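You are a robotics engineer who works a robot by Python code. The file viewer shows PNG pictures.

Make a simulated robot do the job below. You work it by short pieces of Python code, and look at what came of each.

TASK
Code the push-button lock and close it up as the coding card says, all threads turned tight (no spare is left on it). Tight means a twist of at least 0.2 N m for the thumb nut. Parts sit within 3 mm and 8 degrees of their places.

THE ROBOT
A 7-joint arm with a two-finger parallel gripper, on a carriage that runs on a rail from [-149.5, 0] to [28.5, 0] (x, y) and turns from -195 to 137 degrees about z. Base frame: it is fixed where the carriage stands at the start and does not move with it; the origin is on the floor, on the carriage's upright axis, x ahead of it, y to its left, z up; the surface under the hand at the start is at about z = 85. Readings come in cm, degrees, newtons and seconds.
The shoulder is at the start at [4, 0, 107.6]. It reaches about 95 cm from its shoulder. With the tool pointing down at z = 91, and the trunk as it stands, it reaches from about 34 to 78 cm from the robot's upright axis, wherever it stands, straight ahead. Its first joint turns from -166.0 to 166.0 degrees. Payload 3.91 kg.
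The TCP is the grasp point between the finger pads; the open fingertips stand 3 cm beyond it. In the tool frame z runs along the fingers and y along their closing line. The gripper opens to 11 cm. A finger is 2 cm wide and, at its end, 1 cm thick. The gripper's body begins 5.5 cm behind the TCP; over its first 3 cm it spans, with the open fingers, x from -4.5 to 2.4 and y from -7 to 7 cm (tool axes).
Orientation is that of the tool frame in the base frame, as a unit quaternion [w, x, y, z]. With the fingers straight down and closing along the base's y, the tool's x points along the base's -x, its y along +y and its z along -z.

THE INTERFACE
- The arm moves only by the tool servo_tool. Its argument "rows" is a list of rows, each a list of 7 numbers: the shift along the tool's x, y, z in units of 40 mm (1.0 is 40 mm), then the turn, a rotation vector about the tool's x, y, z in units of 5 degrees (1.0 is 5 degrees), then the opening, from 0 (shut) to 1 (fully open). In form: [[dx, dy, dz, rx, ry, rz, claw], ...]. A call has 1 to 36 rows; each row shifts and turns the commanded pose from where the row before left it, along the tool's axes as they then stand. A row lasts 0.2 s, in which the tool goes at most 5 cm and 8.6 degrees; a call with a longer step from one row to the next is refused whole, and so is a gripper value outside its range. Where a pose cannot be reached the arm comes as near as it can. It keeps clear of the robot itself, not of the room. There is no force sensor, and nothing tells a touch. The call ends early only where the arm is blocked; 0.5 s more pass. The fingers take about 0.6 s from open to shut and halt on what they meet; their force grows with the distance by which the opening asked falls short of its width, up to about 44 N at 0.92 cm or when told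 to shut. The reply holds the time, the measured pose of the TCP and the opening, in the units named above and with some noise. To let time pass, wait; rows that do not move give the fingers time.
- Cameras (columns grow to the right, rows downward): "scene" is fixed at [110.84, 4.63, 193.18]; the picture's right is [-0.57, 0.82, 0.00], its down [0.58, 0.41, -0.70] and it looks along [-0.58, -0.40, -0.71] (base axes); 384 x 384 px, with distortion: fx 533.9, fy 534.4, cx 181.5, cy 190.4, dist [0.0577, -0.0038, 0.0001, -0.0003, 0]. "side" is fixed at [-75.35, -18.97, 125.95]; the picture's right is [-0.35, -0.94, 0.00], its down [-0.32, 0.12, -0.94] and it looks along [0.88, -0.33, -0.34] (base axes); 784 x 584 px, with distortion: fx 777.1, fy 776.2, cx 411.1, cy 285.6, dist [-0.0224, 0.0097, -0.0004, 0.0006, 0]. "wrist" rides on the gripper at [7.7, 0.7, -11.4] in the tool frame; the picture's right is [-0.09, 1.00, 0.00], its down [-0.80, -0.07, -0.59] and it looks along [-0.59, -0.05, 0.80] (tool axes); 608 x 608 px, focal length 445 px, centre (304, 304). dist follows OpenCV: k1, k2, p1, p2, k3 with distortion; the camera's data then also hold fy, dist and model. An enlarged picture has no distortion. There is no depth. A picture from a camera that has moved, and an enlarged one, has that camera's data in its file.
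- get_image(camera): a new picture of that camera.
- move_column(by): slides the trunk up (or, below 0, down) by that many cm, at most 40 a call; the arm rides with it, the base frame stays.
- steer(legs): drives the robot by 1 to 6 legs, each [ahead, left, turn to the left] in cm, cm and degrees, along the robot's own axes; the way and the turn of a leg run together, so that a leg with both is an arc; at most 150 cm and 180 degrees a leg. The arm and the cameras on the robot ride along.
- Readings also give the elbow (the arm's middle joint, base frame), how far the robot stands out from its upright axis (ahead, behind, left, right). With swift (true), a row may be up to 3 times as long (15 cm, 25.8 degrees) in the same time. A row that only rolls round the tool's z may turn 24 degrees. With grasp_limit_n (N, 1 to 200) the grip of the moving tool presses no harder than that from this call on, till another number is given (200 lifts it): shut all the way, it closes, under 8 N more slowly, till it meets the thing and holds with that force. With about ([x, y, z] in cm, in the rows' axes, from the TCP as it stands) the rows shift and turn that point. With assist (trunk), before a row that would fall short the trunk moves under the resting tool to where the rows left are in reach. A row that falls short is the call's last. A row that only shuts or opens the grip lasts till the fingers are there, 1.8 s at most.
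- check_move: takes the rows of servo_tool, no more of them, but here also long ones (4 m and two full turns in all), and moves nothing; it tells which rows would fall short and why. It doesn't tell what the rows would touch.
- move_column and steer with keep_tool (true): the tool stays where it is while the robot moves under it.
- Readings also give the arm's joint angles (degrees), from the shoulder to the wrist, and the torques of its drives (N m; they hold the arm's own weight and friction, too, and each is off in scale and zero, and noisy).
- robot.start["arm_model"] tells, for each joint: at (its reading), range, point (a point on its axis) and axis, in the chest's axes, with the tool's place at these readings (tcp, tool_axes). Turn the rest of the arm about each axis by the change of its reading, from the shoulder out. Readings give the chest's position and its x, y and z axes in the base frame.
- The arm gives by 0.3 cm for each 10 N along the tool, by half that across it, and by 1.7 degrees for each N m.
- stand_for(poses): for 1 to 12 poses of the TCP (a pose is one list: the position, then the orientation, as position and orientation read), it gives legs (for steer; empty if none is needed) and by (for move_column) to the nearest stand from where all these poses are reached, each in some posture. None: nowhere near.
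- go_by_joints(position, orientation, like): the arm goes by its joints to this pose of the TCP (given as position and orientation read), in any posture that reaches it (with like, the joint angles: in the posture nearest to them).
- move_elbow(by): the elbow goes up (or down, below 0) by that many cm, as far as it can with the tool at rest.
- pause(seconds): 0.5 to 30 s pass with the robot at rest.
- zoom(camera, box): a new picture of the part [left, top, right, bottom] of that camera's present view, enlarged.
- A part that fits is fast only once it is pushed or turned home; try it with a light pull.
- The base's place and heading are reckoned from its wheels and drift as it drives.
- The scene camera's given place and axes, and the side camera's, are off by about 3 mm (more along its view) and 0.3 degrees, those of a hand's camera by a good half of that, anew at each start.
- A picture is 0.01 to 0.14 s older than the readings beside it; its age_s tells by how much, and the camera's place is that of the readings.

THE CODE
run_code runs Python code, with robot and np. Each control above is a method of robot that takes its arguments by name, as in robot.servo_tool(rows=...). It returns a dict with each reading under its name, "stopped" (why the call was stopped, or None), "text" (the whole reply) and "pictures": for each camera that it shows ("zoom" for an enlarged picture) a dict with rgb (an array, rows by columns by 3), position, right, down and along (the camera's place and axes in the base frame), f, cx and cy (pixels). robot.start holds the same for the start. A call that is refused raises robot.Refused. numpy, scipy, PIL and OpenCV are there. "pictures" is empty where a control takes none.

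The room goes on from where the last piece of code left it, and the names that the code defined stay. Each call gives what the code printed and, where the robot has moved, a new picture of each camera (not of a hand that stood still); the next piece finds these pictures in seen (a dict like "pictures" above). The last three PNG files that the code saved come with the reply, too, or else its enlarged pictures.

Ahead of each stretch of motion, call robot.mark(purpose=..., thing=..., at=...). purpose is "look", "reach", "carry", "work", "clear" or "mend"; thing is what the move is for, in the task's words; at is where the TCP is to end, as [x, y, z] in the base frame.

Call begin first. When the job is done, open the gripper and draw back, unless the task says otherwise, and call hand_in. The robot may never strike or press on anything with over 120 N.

Request:
begin()

```text
The code runs in /workdir/runs/start0.
clock: 0.0
position: [-4.57, -41.67, 119.1]
orientation: [0.001, 0.0, 1.0, 0.0]
gripper_width: 11.0
joint angles: [118.9, 4.8, 18.5, 100.4, -1.6, 75.0, -100.1]
joint torques: [-0.63, -10.63, 0.05, -8.35, -0.11, 0.01, -0.11]
elbow: [1.69, -6.79, 145.23]
trunk travel left (down, up): [-52.1, 6.9]
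robot x, y, heading: [-0.27, 0.09, 0.1]
stands out: [49.5, 170.5, 22.0, 48.7]
chest position: [0.05, -0.02, 107.64]
chest axes: [[1.0, 0.0, 0.0], [0.0, 1.0, 0.0], [0.0, 0.0, 1.0]]
at 0 s; pictures: scene, wrist, side
```

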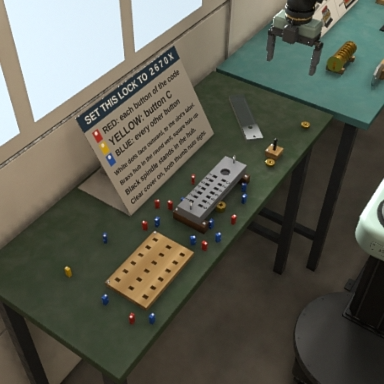

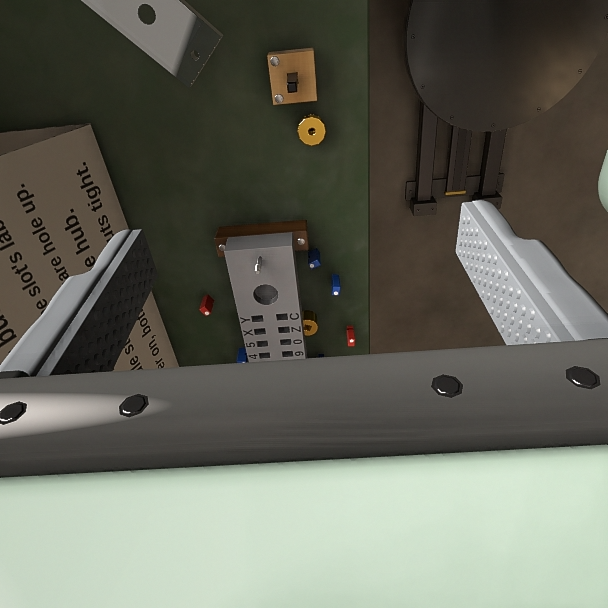

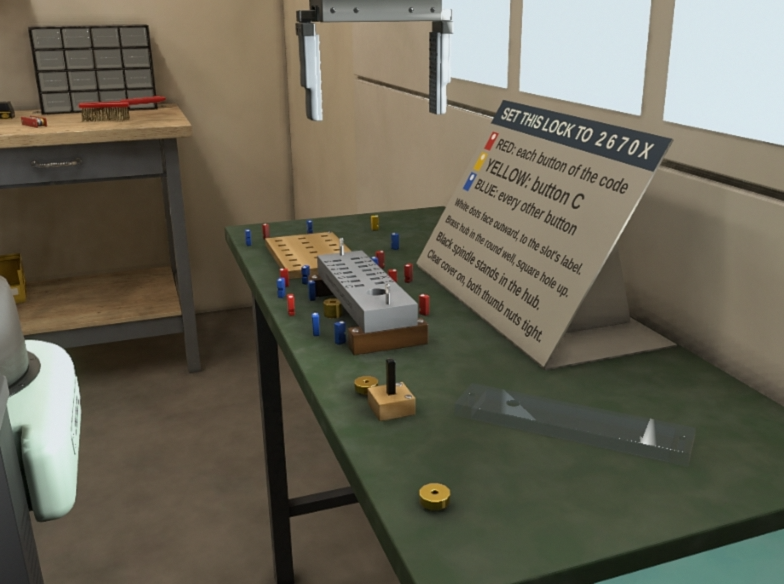

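```python
from PIL import Image
import json
print({k:v for k,v in robot.start.items() if k not in('pictures','text')})
for c,p in robot.start['pictures'].items():
    print(c,{k:v for k,v in p.items() if k!='rgb'})
r=robot.zoom(camera='scene',box=[70,40,230,200]); Image.fromarray(r['pictures']['zoom']['rgb']).save('a.png')
r=robot.zoom(camera='scene',box=[150,140,270,260]); Image.fromarray(r['pictures']['zoom']['rgb']).save('b.png')
r=robot.zoom(camera='side',box=[410,90,690,370]); Image.fromarray(r['pictures']['zoom']['rgb']).save('c.png')
print({k:v for k,v in r['pictures']['zoom'].items() if k!='rgb'}, r['pictures']['zoom']['rgb'].shape)
```

```text
{'stopped': None, 'clock': 0.0, 'position': [-4.57, -41.67, 119.1], 'orientation': [0.001, 0.0, 1.0, 0.0], 'gripper_width': 11.0, 'joint angles': [118.9, 4.8, 18.5, 100.4, -1.6, 75.0, -100.1], 'joint torques': [-0.63, -10.63, 0.05, -8.35, -0.11, 0.01, -0.11], 'elbow': [1.69, -6.79, 145.23], 'trunk travel left (down, up)': [-52.1, 6.9], 'robot x, y, heading': [-0.27, 0.09, 0.1], 'stands out': [49.5, 170.5, 22.0, 48.7], 'chest position': [0.05, -0.02, 107.64], 'chest axes': [[1.0, 0.0, 0.0], [0.0, 1.0, 0.0], [0.0, 0.0, 1.0]], 'arm_model': {'at': [118.93, 4.82, 18.45, 100.42, -1.58, 75.02, -100.12], 'range': [[-164.0, 164.0], [-84.0, 118.0], [-147.0, 147.0], [2.0, 147.0], [-164.0, 164.0], [-115.0, 115.0], [-172.0, 172.0]], 'point': [[4.0, 0.0, -16.0], [4.0, 0.0, 0.0], [3.54, -0.84, 11.36], [1.78, -6.5, 37.56], [-0.45, -18.4, 38.24], [-4.61, -41.68, 31.91], [-4.61, -41.68, 24.91]], 'axis': [[0.0, 0.0, -1.0], [0.8752, -0.4837, 0.0], [-0.0406, -0.0735, 0.9965], [0.9828, -0.1828, 0.0266], [-0.1699, -0.951, -0.2585], [0.9844, -0.1758, -0.0001], [-0.0001, 0.0, -1.0]], 'slides': [False, False, False, False, False, False, False], 'tcp':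 [-4.62, -41.67, 11.41], 'tool_axes': [[-1.0, 0.0001, 0.0001], [0.0001, 1.0, 0.0], [-0.0001, 0.0, -1.0]]}}
scene {'position': array([110.84,   4.63, 193.18]), 'right': array([-0.5722,  0.8201,  0.    ]), 'down': array([ 0.5825,  0.4064, -0.7039]), 'along': array([-0.5773, -0.4028, -0.7103]), 'f': 533.9, 'cx': 181.5, 'cy': 190.4, 'fy': 534.4, 'dist': array([ 0.0577, -0.0038,  0.0001, -0.0003,  0.    ]), 'model': 'radial', 'age_s': 0.035}
wrist {'position': array([-12.21, -41.03, 130.41]), 'right': array([0.0884, 0.9961, 0.0014]), 'down': array([ 0.8012, -0.0719,  0.594 ]), 'along': array([ 0.5918, -0.0513, -0.8045]), 'f': 445.1, 'cx': 304.0, 'cy': 304.0, 'age_s': 0.024}
side {'position': array([-75.35, -18.97, 125.95]), 'right': array([-0.348 , -0.9375,  0.    ]), 'down': array([-0.3185,  0.1182, -0.9405]), 'along': array([ 0.8817, -0.3273, -0.3397]), 'f': 777.1, 'cx': 411.1, 'cy': 285.6, 'fy': 776.2, 'dist': array([-0.0224,  0.0097, -0.0004,  0.0006,  0.    ]), 'model': 'radial', 'age_s': 0.03}
{'position': array([-75.35, -18.97, 125.95]), 'right': array([-0.348 , -0.9375,  0.    ]), 'down': array([-0.3185,  0.1182, -0.9405]), 'along': array([ 0.8817, -0.3273, -0.3397]), 'f': 1615.8, 'cx': 102.2, 'cy': 408.4, 'age_s': 0.03} (585, 784, 3)
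at 0 s; pictures: a.png, b.png, c.png
```

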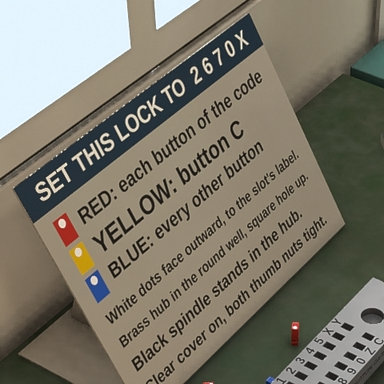

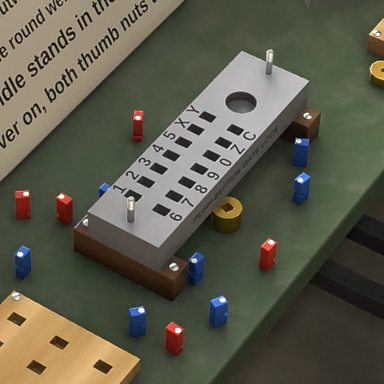

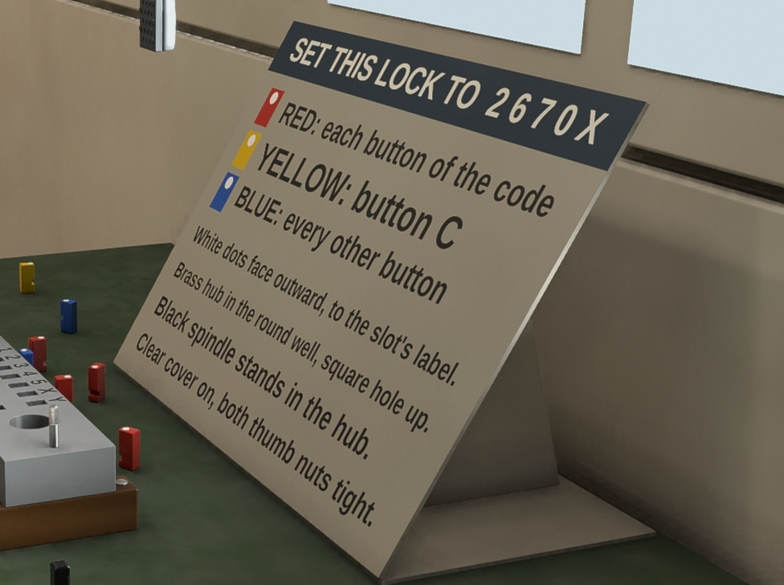

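```python
def Z(cam,box,name=None,scale=1):
    r=robot.zoom(camera=cam,box=box); p=r['pictures']['zoom']
    if name:
        im=Image.fromarray(p['rgb'])
        if scale!=1: im=im.resize((int(im.width*scale),int(im.height*scale)),Image.LANCZOS)
        im.save(name)
    return p
z1=Z('side',[235,205,445,365],'a.png',1.5)
z2=Z('wrist',[190,210,370,390],'b.png',1.5)
z3=Z('scene',[55,190,205,340],'c.png',2.5)
```

```text
at 0 s; pictures: a.png, b.png, c.png
```

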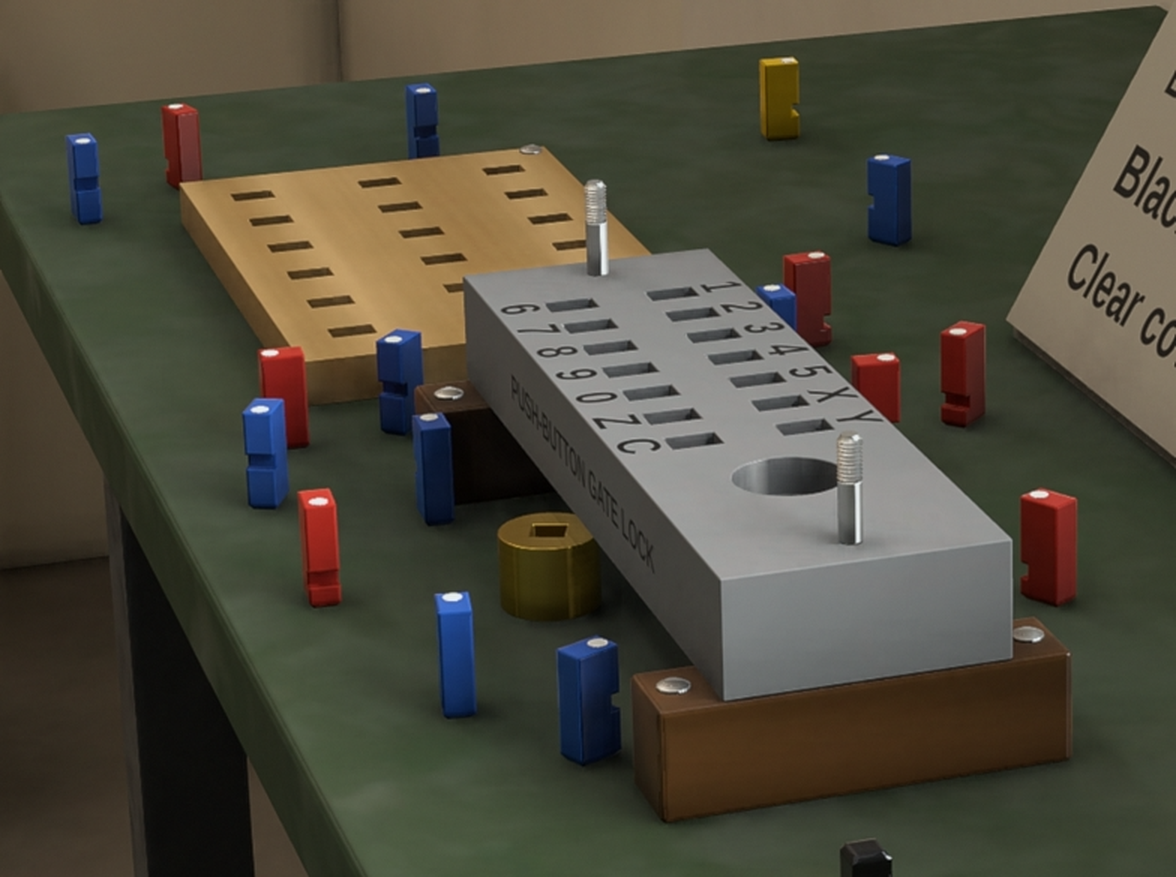

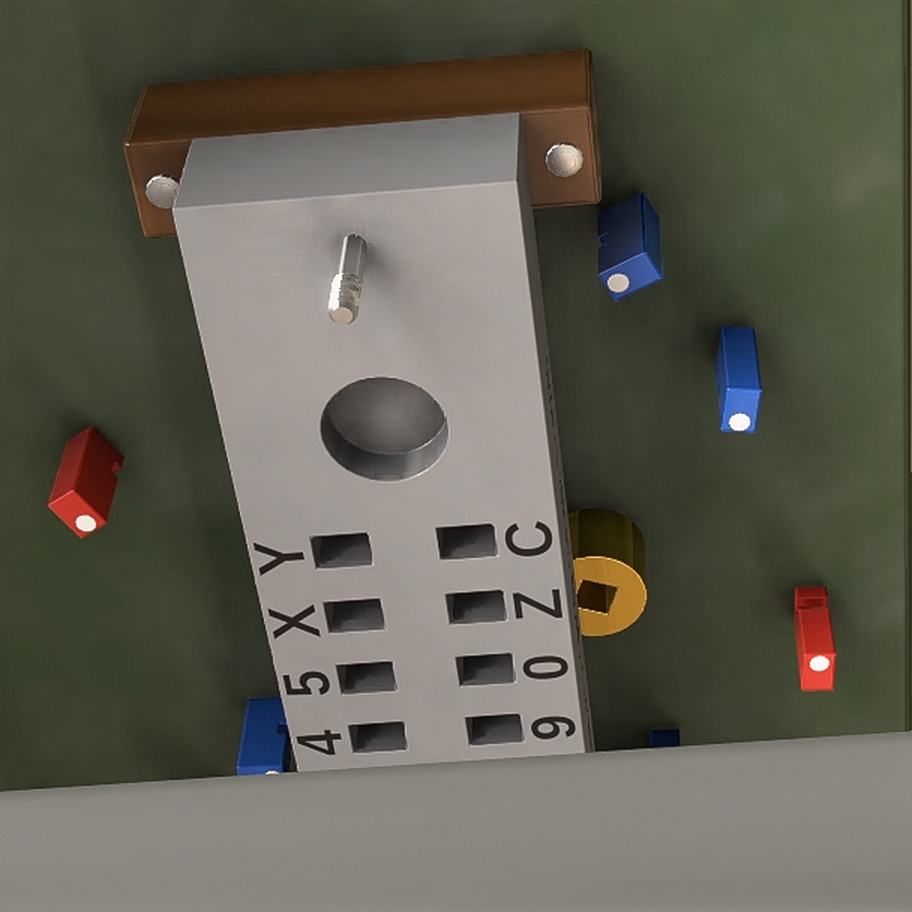

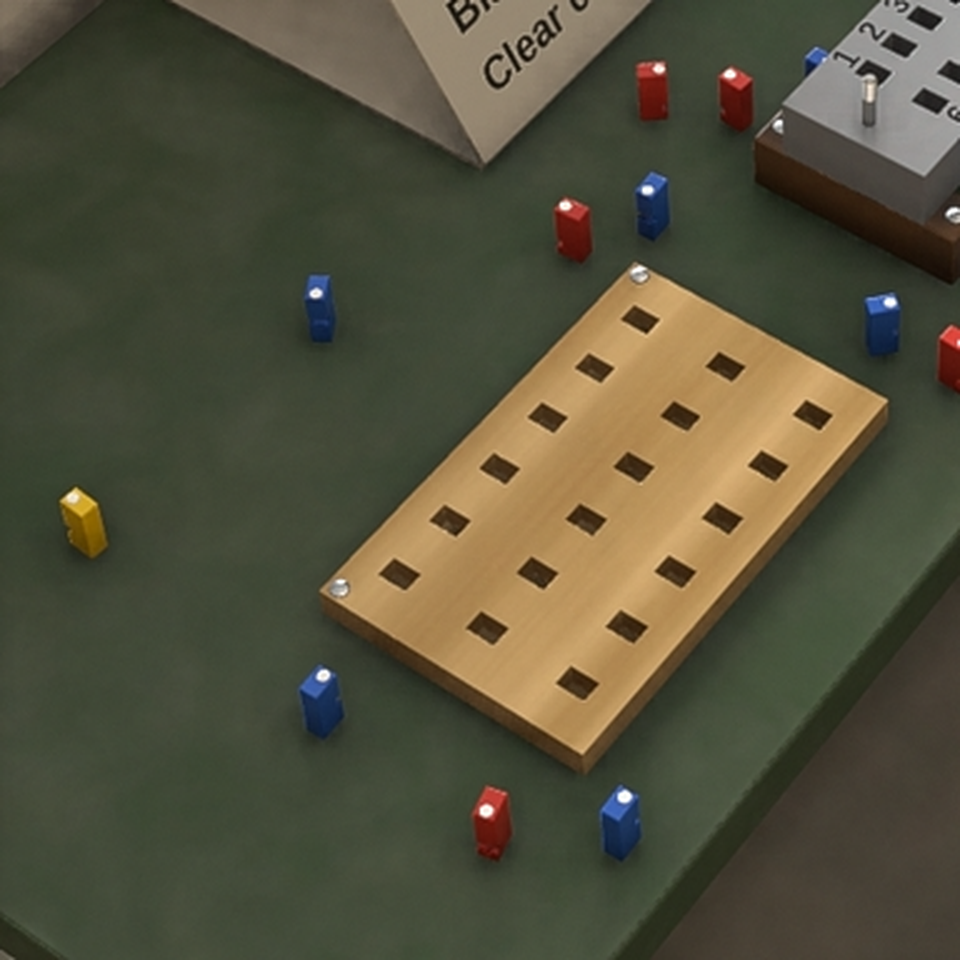

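```python
z4=Z('side',[330,340,520,530],'a.png',1.5)
z5=Z('side',[450,340,710,500],'b.png',1.5)
z6=Z('wrist',[80,0,350,170],'c.png',1.5)
```

```text
at 0 s; pictures: a.png, b.png, c.png
```

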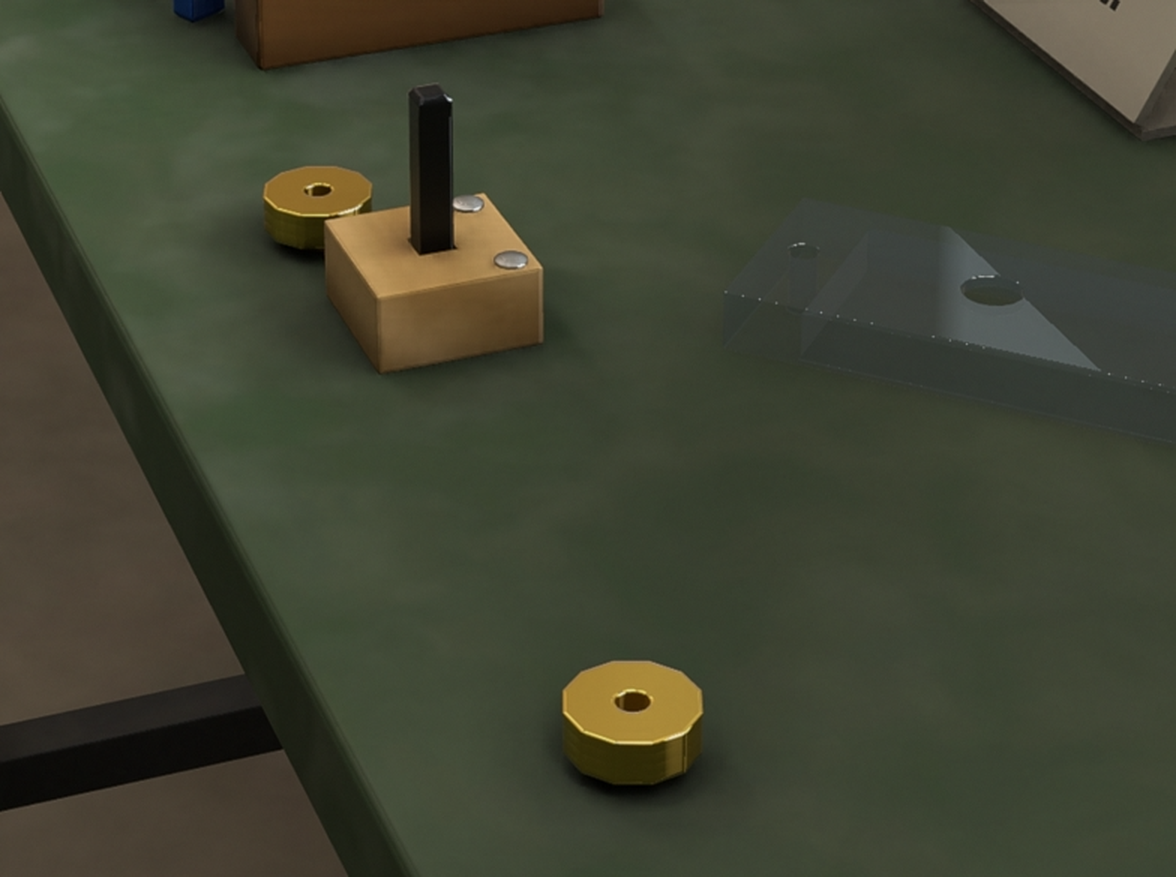

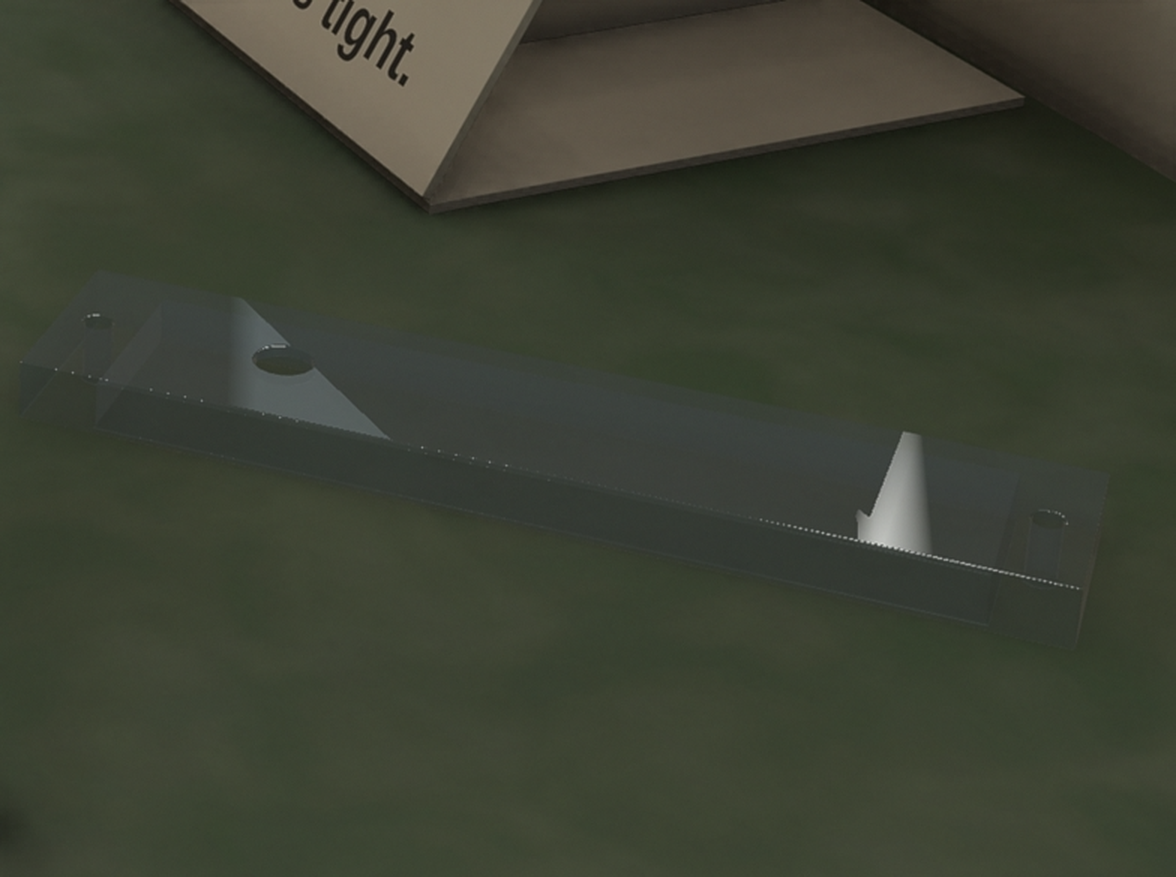

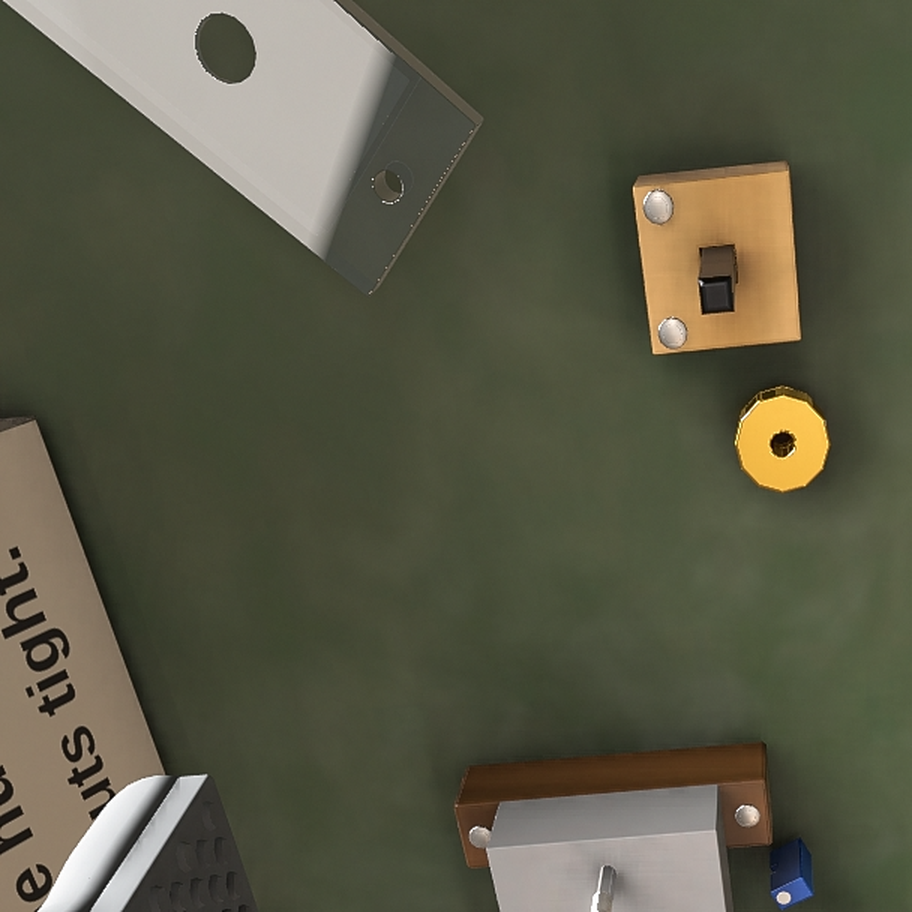

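```python
z7=Z('scene',[215,80,325,190],'a.png',2.5)
z8=Z('scene',[170,145,260,235],'b.png',2.5)
```

```text
at 0 s; pictures: a.png, b.png
```

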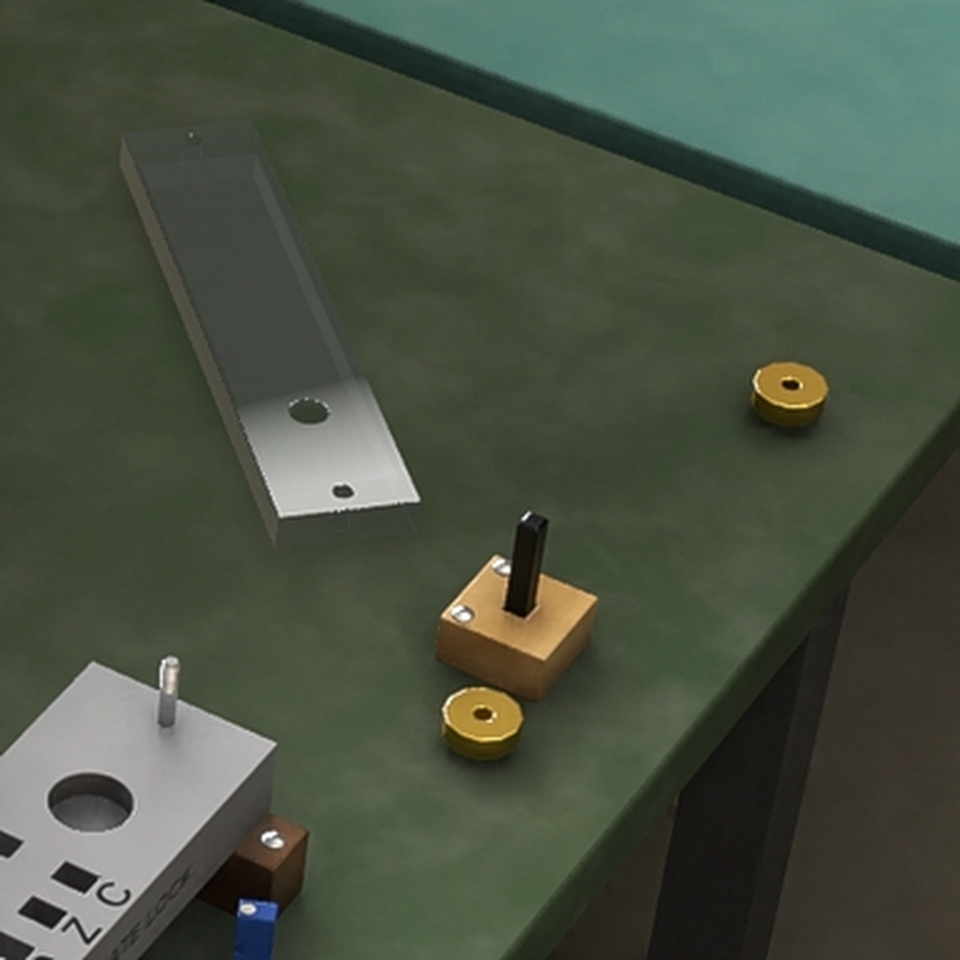

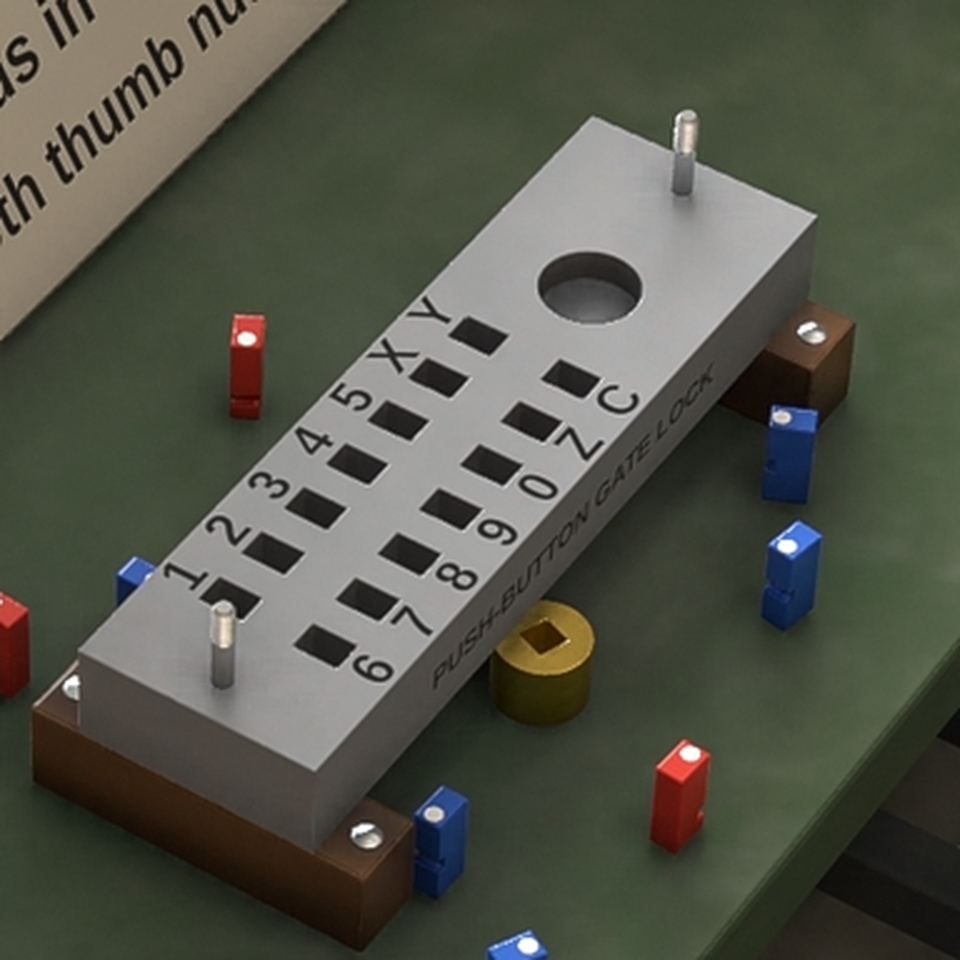

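```python
import cv2
from scipy.spatial.transform import Rotation as Rot
from scipy.optimize import least_squares
np.set_printoptions(precision=3,suppress=True,linewidth=150)
def camR(p):
    M=np.array([p['right'],p['down'],p['along']],float)
    U,_,Vt=np.linalg.svd(M); return U@Vt
def ray(p,u,v,s=1):
    u=u/s; v=v/s
    if 'dist' in p:
        K=np.array([[p['f'],0,p['cx']],[0,p.get('fy',p['f']),p['cy']],[0,0,1]])
        x,y=cv2.undistortPoints(np.array([[[u,v]]],float),K,np.array(p['dist']))[0,0]
    else: x,y=(u-p['cx'])/p['f'],(v-p['cy'])/p['f']
    d=camR(p).T@np.array([x,y,1]); return np.array(p['position'],float),d/np.linalg.norm(d)
def proj(p,X,s=1):
    X=np.asarray(X,float); c=(X-np.array(p['position']))@camR(p).T
    x=c[...,0]/c[...,2]; y=c[...,1]/c[...,2]
    if 'dist' in p:
        k1,k2,p1,p2,k3=p['dist']; r2=x*x+y*y; g=1+k1*r2+k2*r2*r2+k3*r2**3
        x,y=x*g+2*p1*x*y+p2*(r2+2*x*x), y*g+p1*(r2+2*y*y)+2*p2*x*y
    return np.stack([(x*p['f']+p['cx'])*s,(y*p.get('fy',p['f'])+p['cy'])*s],-1)
def tri(rays):
    A=np.zeros((3,3)); b=np.zeros(3)
    for o,d in rays:
        P=np.eye(3)-np.outer(d,d); A+=P; b+=P@o
    X=np.linalg.solve(A,b)
    return X,np.array([np.linalg.norm(np.cross(X-o,d)) for o,d in rays])
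def onz(r,z):
    o,d=r; return o+d*(z-o[2])/d[2]
pts={
'studA_top':[(z1,849,437,1.5),(z2,342,314,1.5),(z8,687,117,2.5)],
'studA_base':[(z1,850,540,1.5),(z2,355,244,1.5),(z8,682,189,2.5)],
'studB_top':[(z1,596,183,1.5),(z8,223,608,2.5)],
'studB_base':[(z1,597,272,1.5),(z8,223,681,2.5)],
'c_A+':[(z1,722,580,1.5),(z2,517,181,1.5),(z8,817,215,2.5)],
'c_A-':[(z1,1011,540,1.5),(z2,174,209,1.5),(z8,594,116,2.5)],
'c_B+':[(z1,464,278,1.5),(z8,316,770,2.5)],
'c_B-':[(z1,708,249,1.5),(z8,79,650,2.5)],
'well':[(z1,790,476,1.5),(z2,384,428,1.5),(z8,590,288,2.5)],
'C':[(z1,694,441,1.5),(z2,467,541,1.5),(z8,571,379,2.5)],
'Y':[(z1,805,427,1.5),(z2,342,550,1.5),(z8,477,335,2.5)],
'6':[(z1,572,305,1.5),(z8,324,646,2.5)],
'1':[(z1,673,293,1.5),(z8,232,598,2.5)],
'hubtop':[(z1,549,531,1.5),(z2,597,596,1.5),(z8,543,636,2.5)],
'dot_b1':[(z1,597,643,1.5),(z2,618,283,1.5),(z8,782,417,2.5)],
'dot_b2':[(z1,453,597,1.5),(z2,739,422,1.5),(z8,787,546,2.5)],
'dot_r1':[(z1,318,501,1.5),(z2,819,663,1.5),(z8,690,754,2.5)],
'dot_r2':[(z1,1038,494,1.5),(z2,85,523,1.5),(z8,246,339,2.5)],
'screw1':[(z1,673,685,1.5),(z2,564,160,1.5),(z8,811,332,2.5)],
'nut1':[(z4,318,190,1.5),(z6,782,443,1.5),(z7,483,713,2.5)],
'nut2':[(z4,633,701,1.5),(z7,791,384,2.5)],
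'spindle':[(z4,428,91,1.5),(z6,716,297,1.5),(z7,534,518,2.5)],
'cov_h1':[(z5,98,321,1.5),(z6,387,187,1.5),(z7,343,491,2.5)],
'cov_H':[(z5,283,360,1.5),(z6,225,48,1.5),(z7,309,410,2.5)],
'cov_h2':[(z5,1049,519,1.5),(z7,192,138,2.5)],
'cov_c1':[(z5,22,362,1.5),(z6,478,123,1.5),(z7,419,501,2.5)],
'cov_c2':[(z5,100,272,1.5),(z6,370,294,1.5),(z7,279,517,2.5)],
}
P0={}
for k,v in pts.items():
    X,e=tri([ray(*a) for a in v]); P0[k]=X; print(k,X,e)
```

```text
studA_top [ 10.38  -47.554  93.575] [0.191 0.194 0.134]
studA_base [ 10.351 -47.515  91.052] [0.185 0.171 0.128]
studB_top [ 31.804 -47.652  93.435] [0.099 0.099]
studB_base [ 31.833 -47.602  90.905] [0.106 0.106]
c_A+ [  9.186 -44.098  91.017] [0.213 0.208 0.166]
c_A- [  9.2   -50.985  91.029] [0.212 0.209 0.147]
c_B+ [ 32.898 -44.159  90.807] [0.094 0.094]
c_B- [ 32.96  -51.108  90.854] [0.101 0.101]
well [ 14.942 -47.564  90.993] [0.185 0.162 0.14 ]
C [ 18.136 -46.16   90.991] [0.185 0.169 0.129]
Y [ 18.142 -48.989  90.996] [0.192 0.173 0.104]
6 [ 29.409 -46.241  90.857] [0.1 0.1]
1 [ 29.364 -49.017  90.884] [0.117 0.117]
hubtop [ 23.089 -43.684  87.186] [0.211 0.177 0.128]
dot_b1 [ 13.548 -42.357  88.042] [0.193 0.2   0.179]
dot_b2 [ 17.531 -39.889  88.023] [0.195 0.189 0.185]
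dot_r1 [ 25.084 -38.244  87.995] [0.171 0.155 0.173]
dot_r2 [ 19.097 -55.509  88.037] [0.175 0.161 0.102]
screw1 [ 10.388 -43.277  88.114] [0.187 0.191 0.148]
nut1 [ -0.486 -41.263  86.551] [0.191 0.225 0.214]
nut2 [-22.978 -40.488  86.589] [0.099 0.099]
spindle [ -5.276 -42.515  91.164] [0.202 0.268 0.241]
cov_h1 [ -7.773 -50.822  86.771] [0.208 0.265 0.223]
cov_H [-11.053 -54.062  86.783] [0.197 0.266 0.214]
cov_h2 [-23.361 -66.085  86.804] [0.019 0.019]
cov_c1 [ -8.925 -48.324  86.704] [0.221 0.244 0.179]
cov_c2 [ -5.332 -51.959  86.69 ] [0.23  0.255 0.174]
at 0 s; pictures: none, as the robot has not moved
```

```python
w1=Z('wrist',[235,285,335,385],'a.png',2)
w2=Z('wrist',[290,235,390,335],'b.png',2)
s1=Z('side',[280,0,470,130],'c.png',1.5)
```

```text
at 0 s; pictures: a.png, b.png, c.png
```

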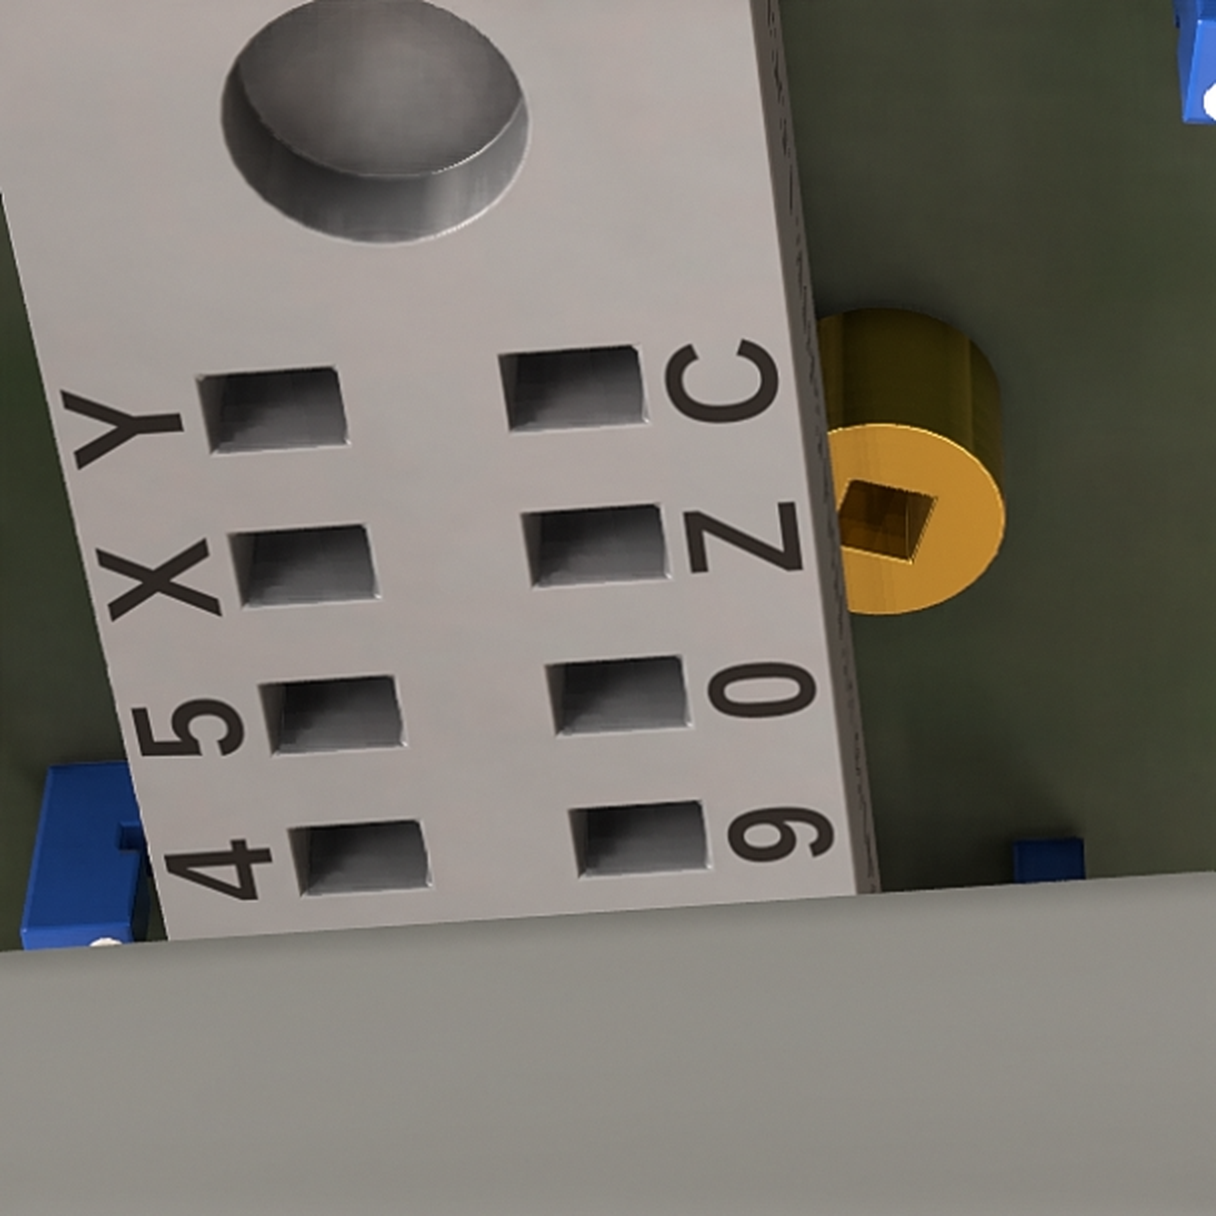

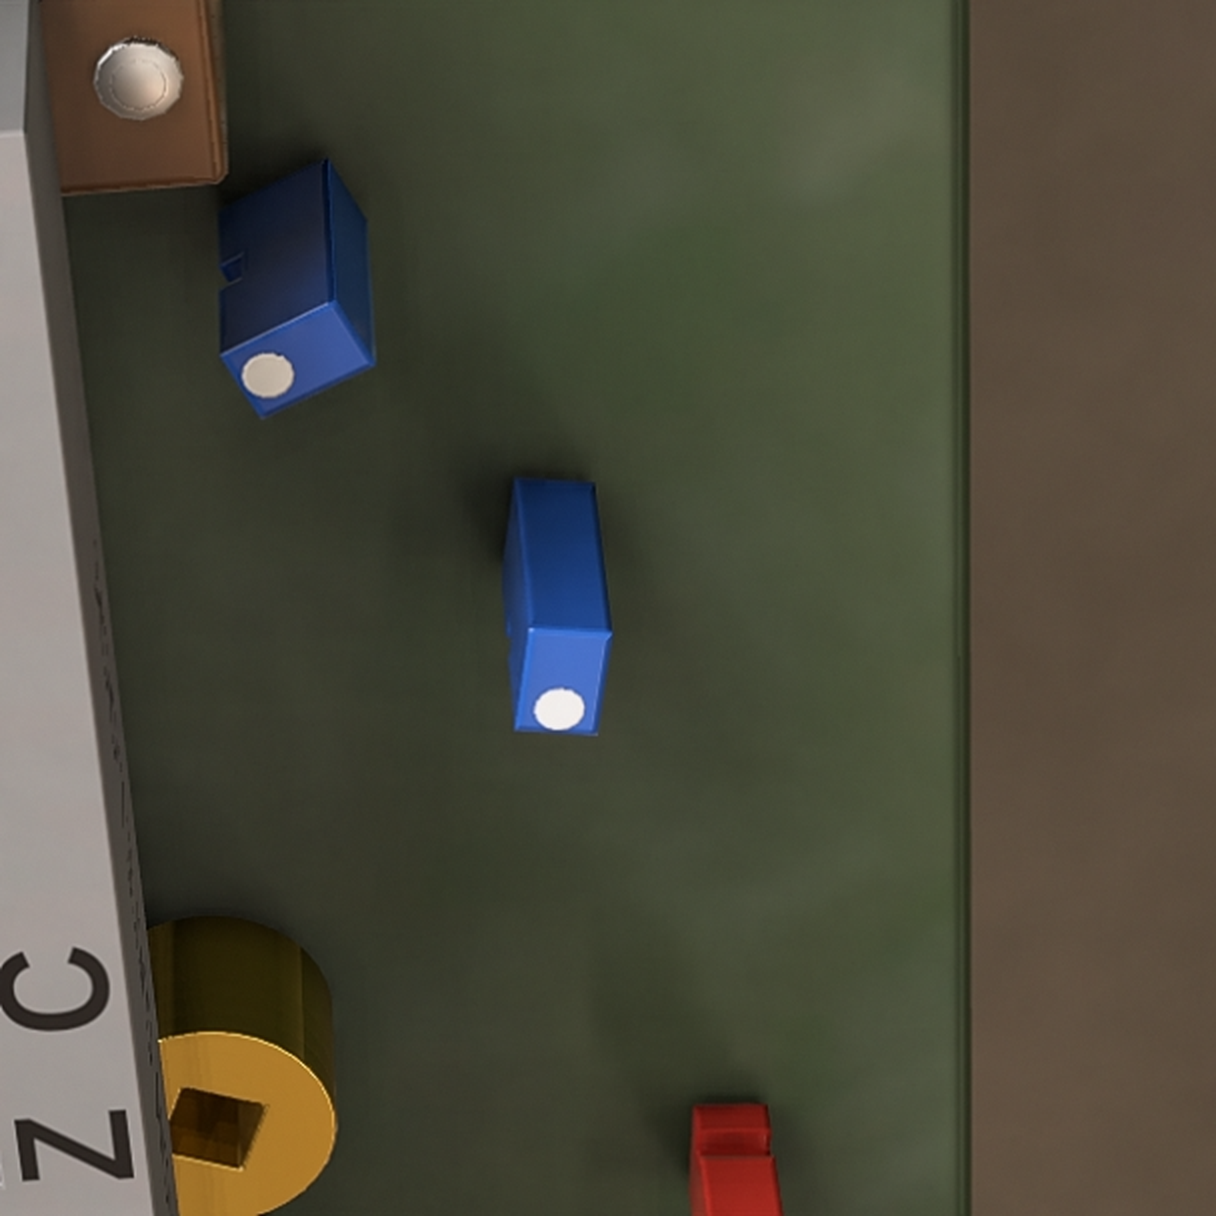

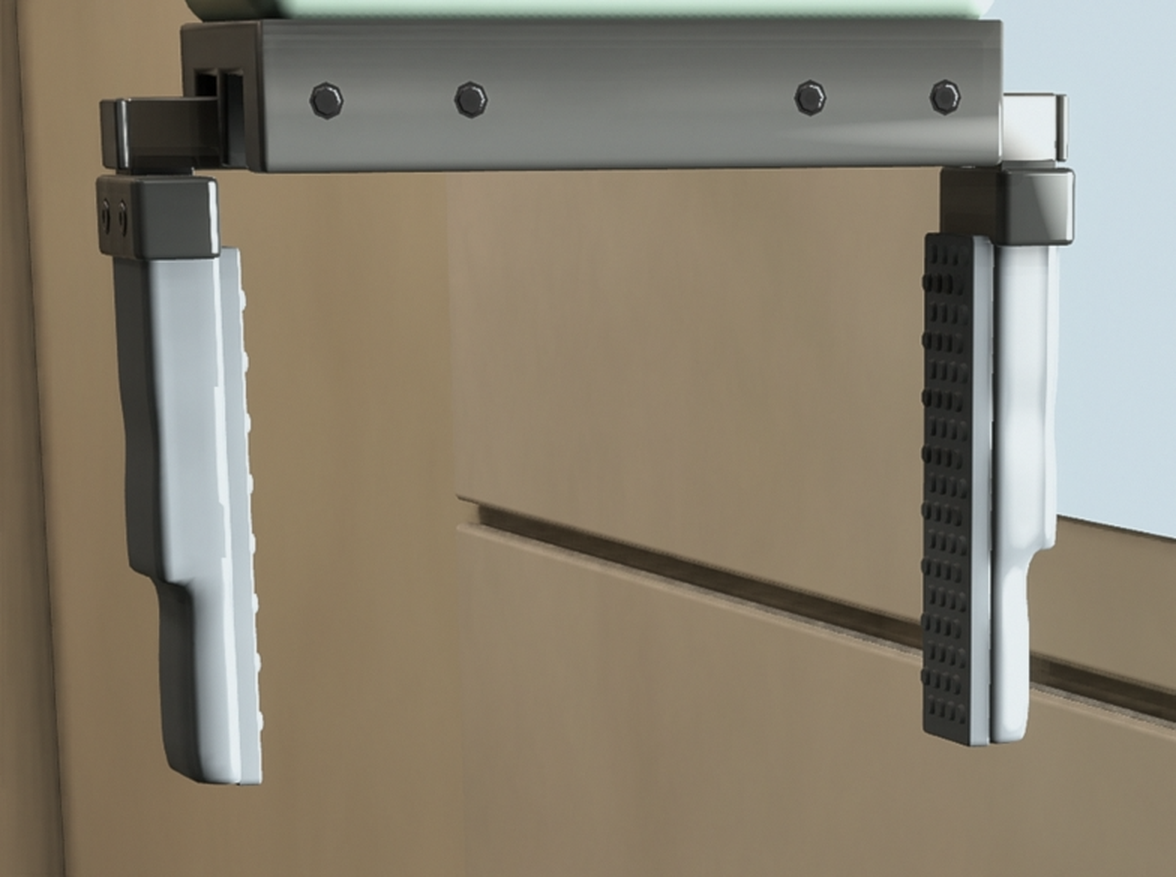

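```python
def dims(p,uv,z,s):
    Q=np.array([onz(ray(p,u,v,s),z) for u,v in uv]); return Q,np.linalg.norm(np.roll(Q,-1,0)-Q,axis=1)
print('slotC',*dims(w1,[(498,354),(638,344),(649,424),(509,433)],91.0,2))
print('slot9',*dims(w1,[(568,809),(703,799),(713,869),(578,878)],91.0,2))
print('tumb',*dims(w2,[(529,627),(612,631),(598,736),(515,732)],88.0,2))
print('tumb',*dims(w2,[(331,300),(377,364),(264,418),(219,354)],88.0,2))
print('well',*dims(w1,[(221,115),(531,120)],91.0,2))
print('hub',*dims(w1,[(872,424),(895,614),(1005,520)],87.2,2))
print('hubhole',*dims(w1,[(850,479),(938,497),(913,564)],87.2,2))
w3=Z('wrist',[70,200,190,320],'a.png',1.5)
w4=Z('wrist',[430,180,550,300],'b.png',1.5)
```

```text
slotC [[ 17.903 -46.796  91.   ]
 [ 17.902 -45.5    91.   ]
 [ 18.845 -45.501  91.   ]
 [ 18.835 -46.811  91.   ]] [1.296 0.942 1.309 0.932]
slot9 [[ 23.575 -46.821  91.   ]
 [ 23.562 -45.486  91.   ]
 [ 24.501 -45.484  91.   ]
 [ 24.502 -46.831  91.   ]] [1.335 0.939 1.347 0.927]
tumb [[ 16.807 -40.133  88.   ]
 [ 16.923 -39.352  88.   ]
 [ 18.13  -39.535  88.   ]
 [ 18.012 -40.327  88.   ]] [0.79  1.222 0.801 1.221]
tumb [[ 13.063 -41.746  88.   ]
 [ 13.777 -41.375  88.   ]
 [ 14.264 -42.45   88.   ]
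 [ 13.542 -42.806  88.   ]] [0.805 1.18  0.805 1.163]
well [[ 15.01  -48.915  91.   ]
 [ 15.31  -46.172  91.   ]] [2.76 2.76]
hub [[ 22.043 -43.669  87.2  ]
 [ 24.595 -43.644  87.2  ]
 [ 23.427 -42.408  87.2  ]] [2.553 1.701 1.873]
hubhole [[ 22.741 -43.955  87.2  ]
 [ 23.06  -43.073  87.2  ]
 [ 23.932 -43.402  87.2  ]] [0.938 0.932 1.314]
at 0 s; pictures: a.png, b.png
```

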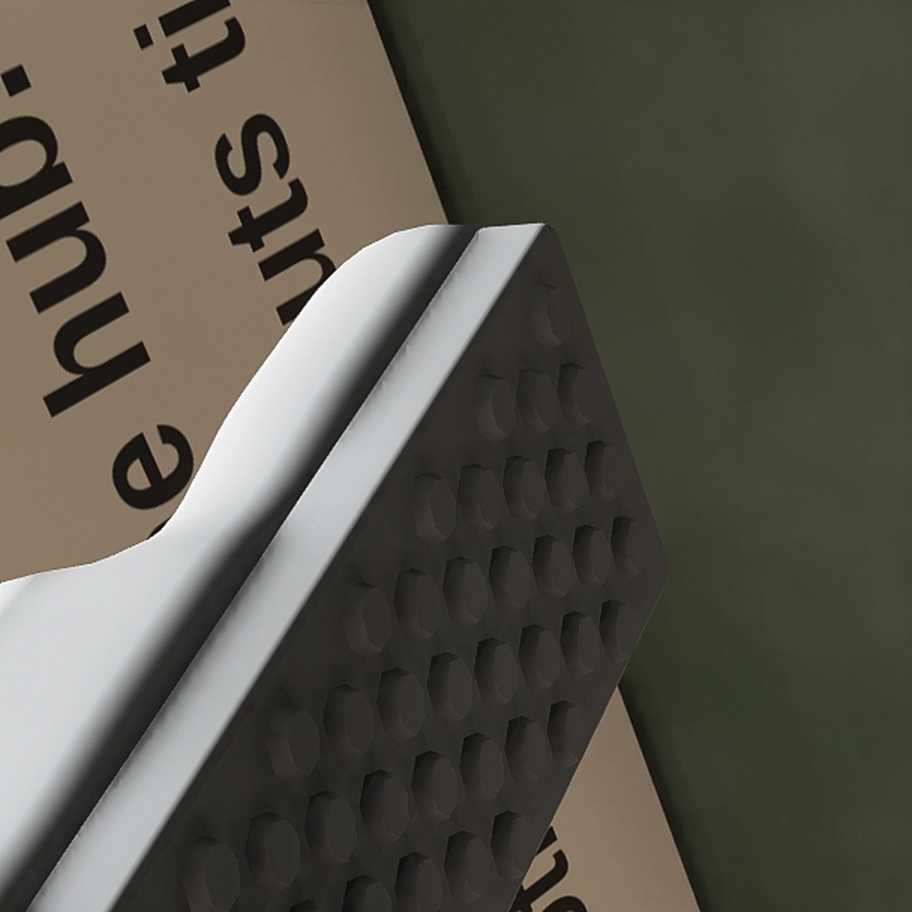

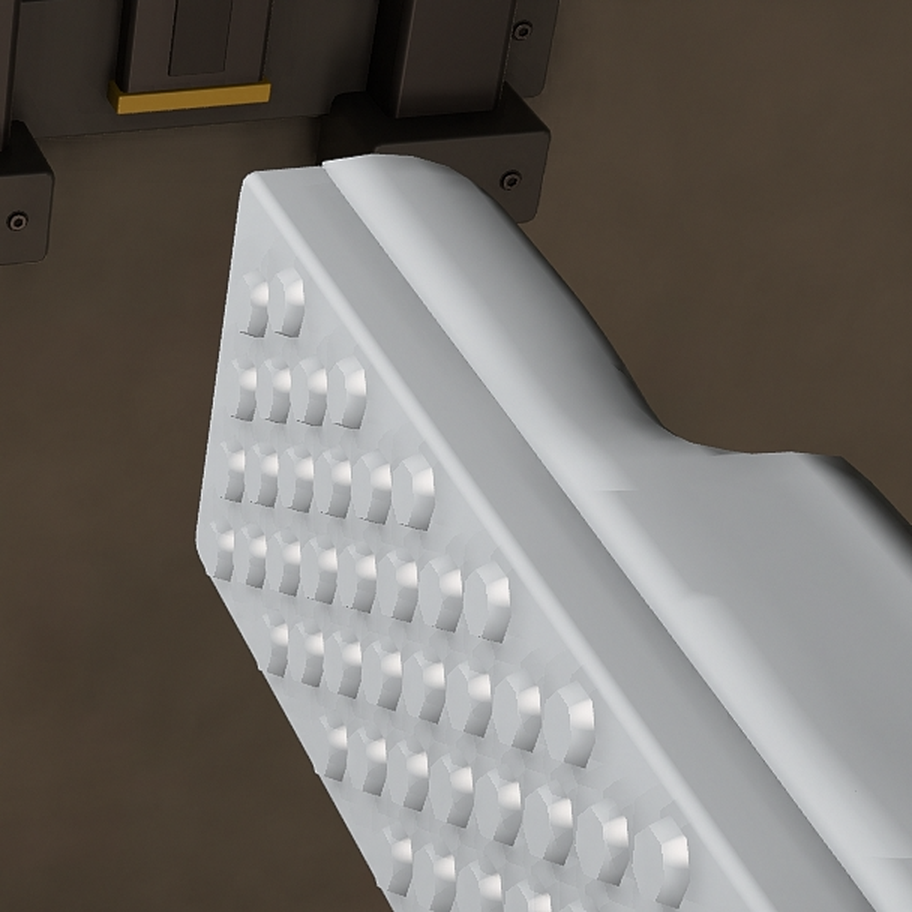

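```python
import time
t=time.time()
for i in range(6):
    r=robot.get_image(camera='wrist')
    p=r['pictures']['wrist']
    print({k:v for k,v in r.items() if k not in('pictures','text')}, p['position'],p['right'].round(4).tolist(),p['along'].round(4).tolist())
print(time.time()-t); print(r['text'])
print(w1['position'],w2['position'],w3['position'],w4['position'])
print([m for m in dir(robot) if not m.startswith('_')])
```

```text
{'stopped': None, 'taken': ''} [-12.21 -41.03 130.41] [0.0884, 0.9961, 0.0014] [0.5918, -0.0513, -0.8045]
{'stopped': None, 'taken': ''} [-12.21 -41.03 130.41] [0.0884, 0.9961, 0.0014] [0.5918, -0.0513, -0.8045]
{'stopped': None, 'taken': ''} [-12.21 -41.03 130.41] [0.0884, 0.9961, 0.0014] [0.5918, -0.0513, -0.8045]
{'stopped': None, 'taken': ''} [-12.21 -41.03 130.41] [0.0884, 0.9961, 0.0014] [0.5918, -0.0513, -0.8045]
{'stopped': None, 'taken': ''} [-12.21 -41.03 130.41] [0.0884, 0.9961, 0.0014] [0.5918, -0.0513, -0.8045]
{'stopped': None, 'taken': ''} [-12.21 -41.03 130.41] [0.0884, 0.9961, 0.0014] [0.5918, -0.0513, -0.8045]
4.664734601974487
taken
[-12.21 -41.03 130.41] [-12.21 -41.03 130.41] [-12.21 -41.03 130.41] [-12.21 -41.03 130.41]
['Refused', 'start']
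at 0 s; pictures: none, as the robot has not moved
```

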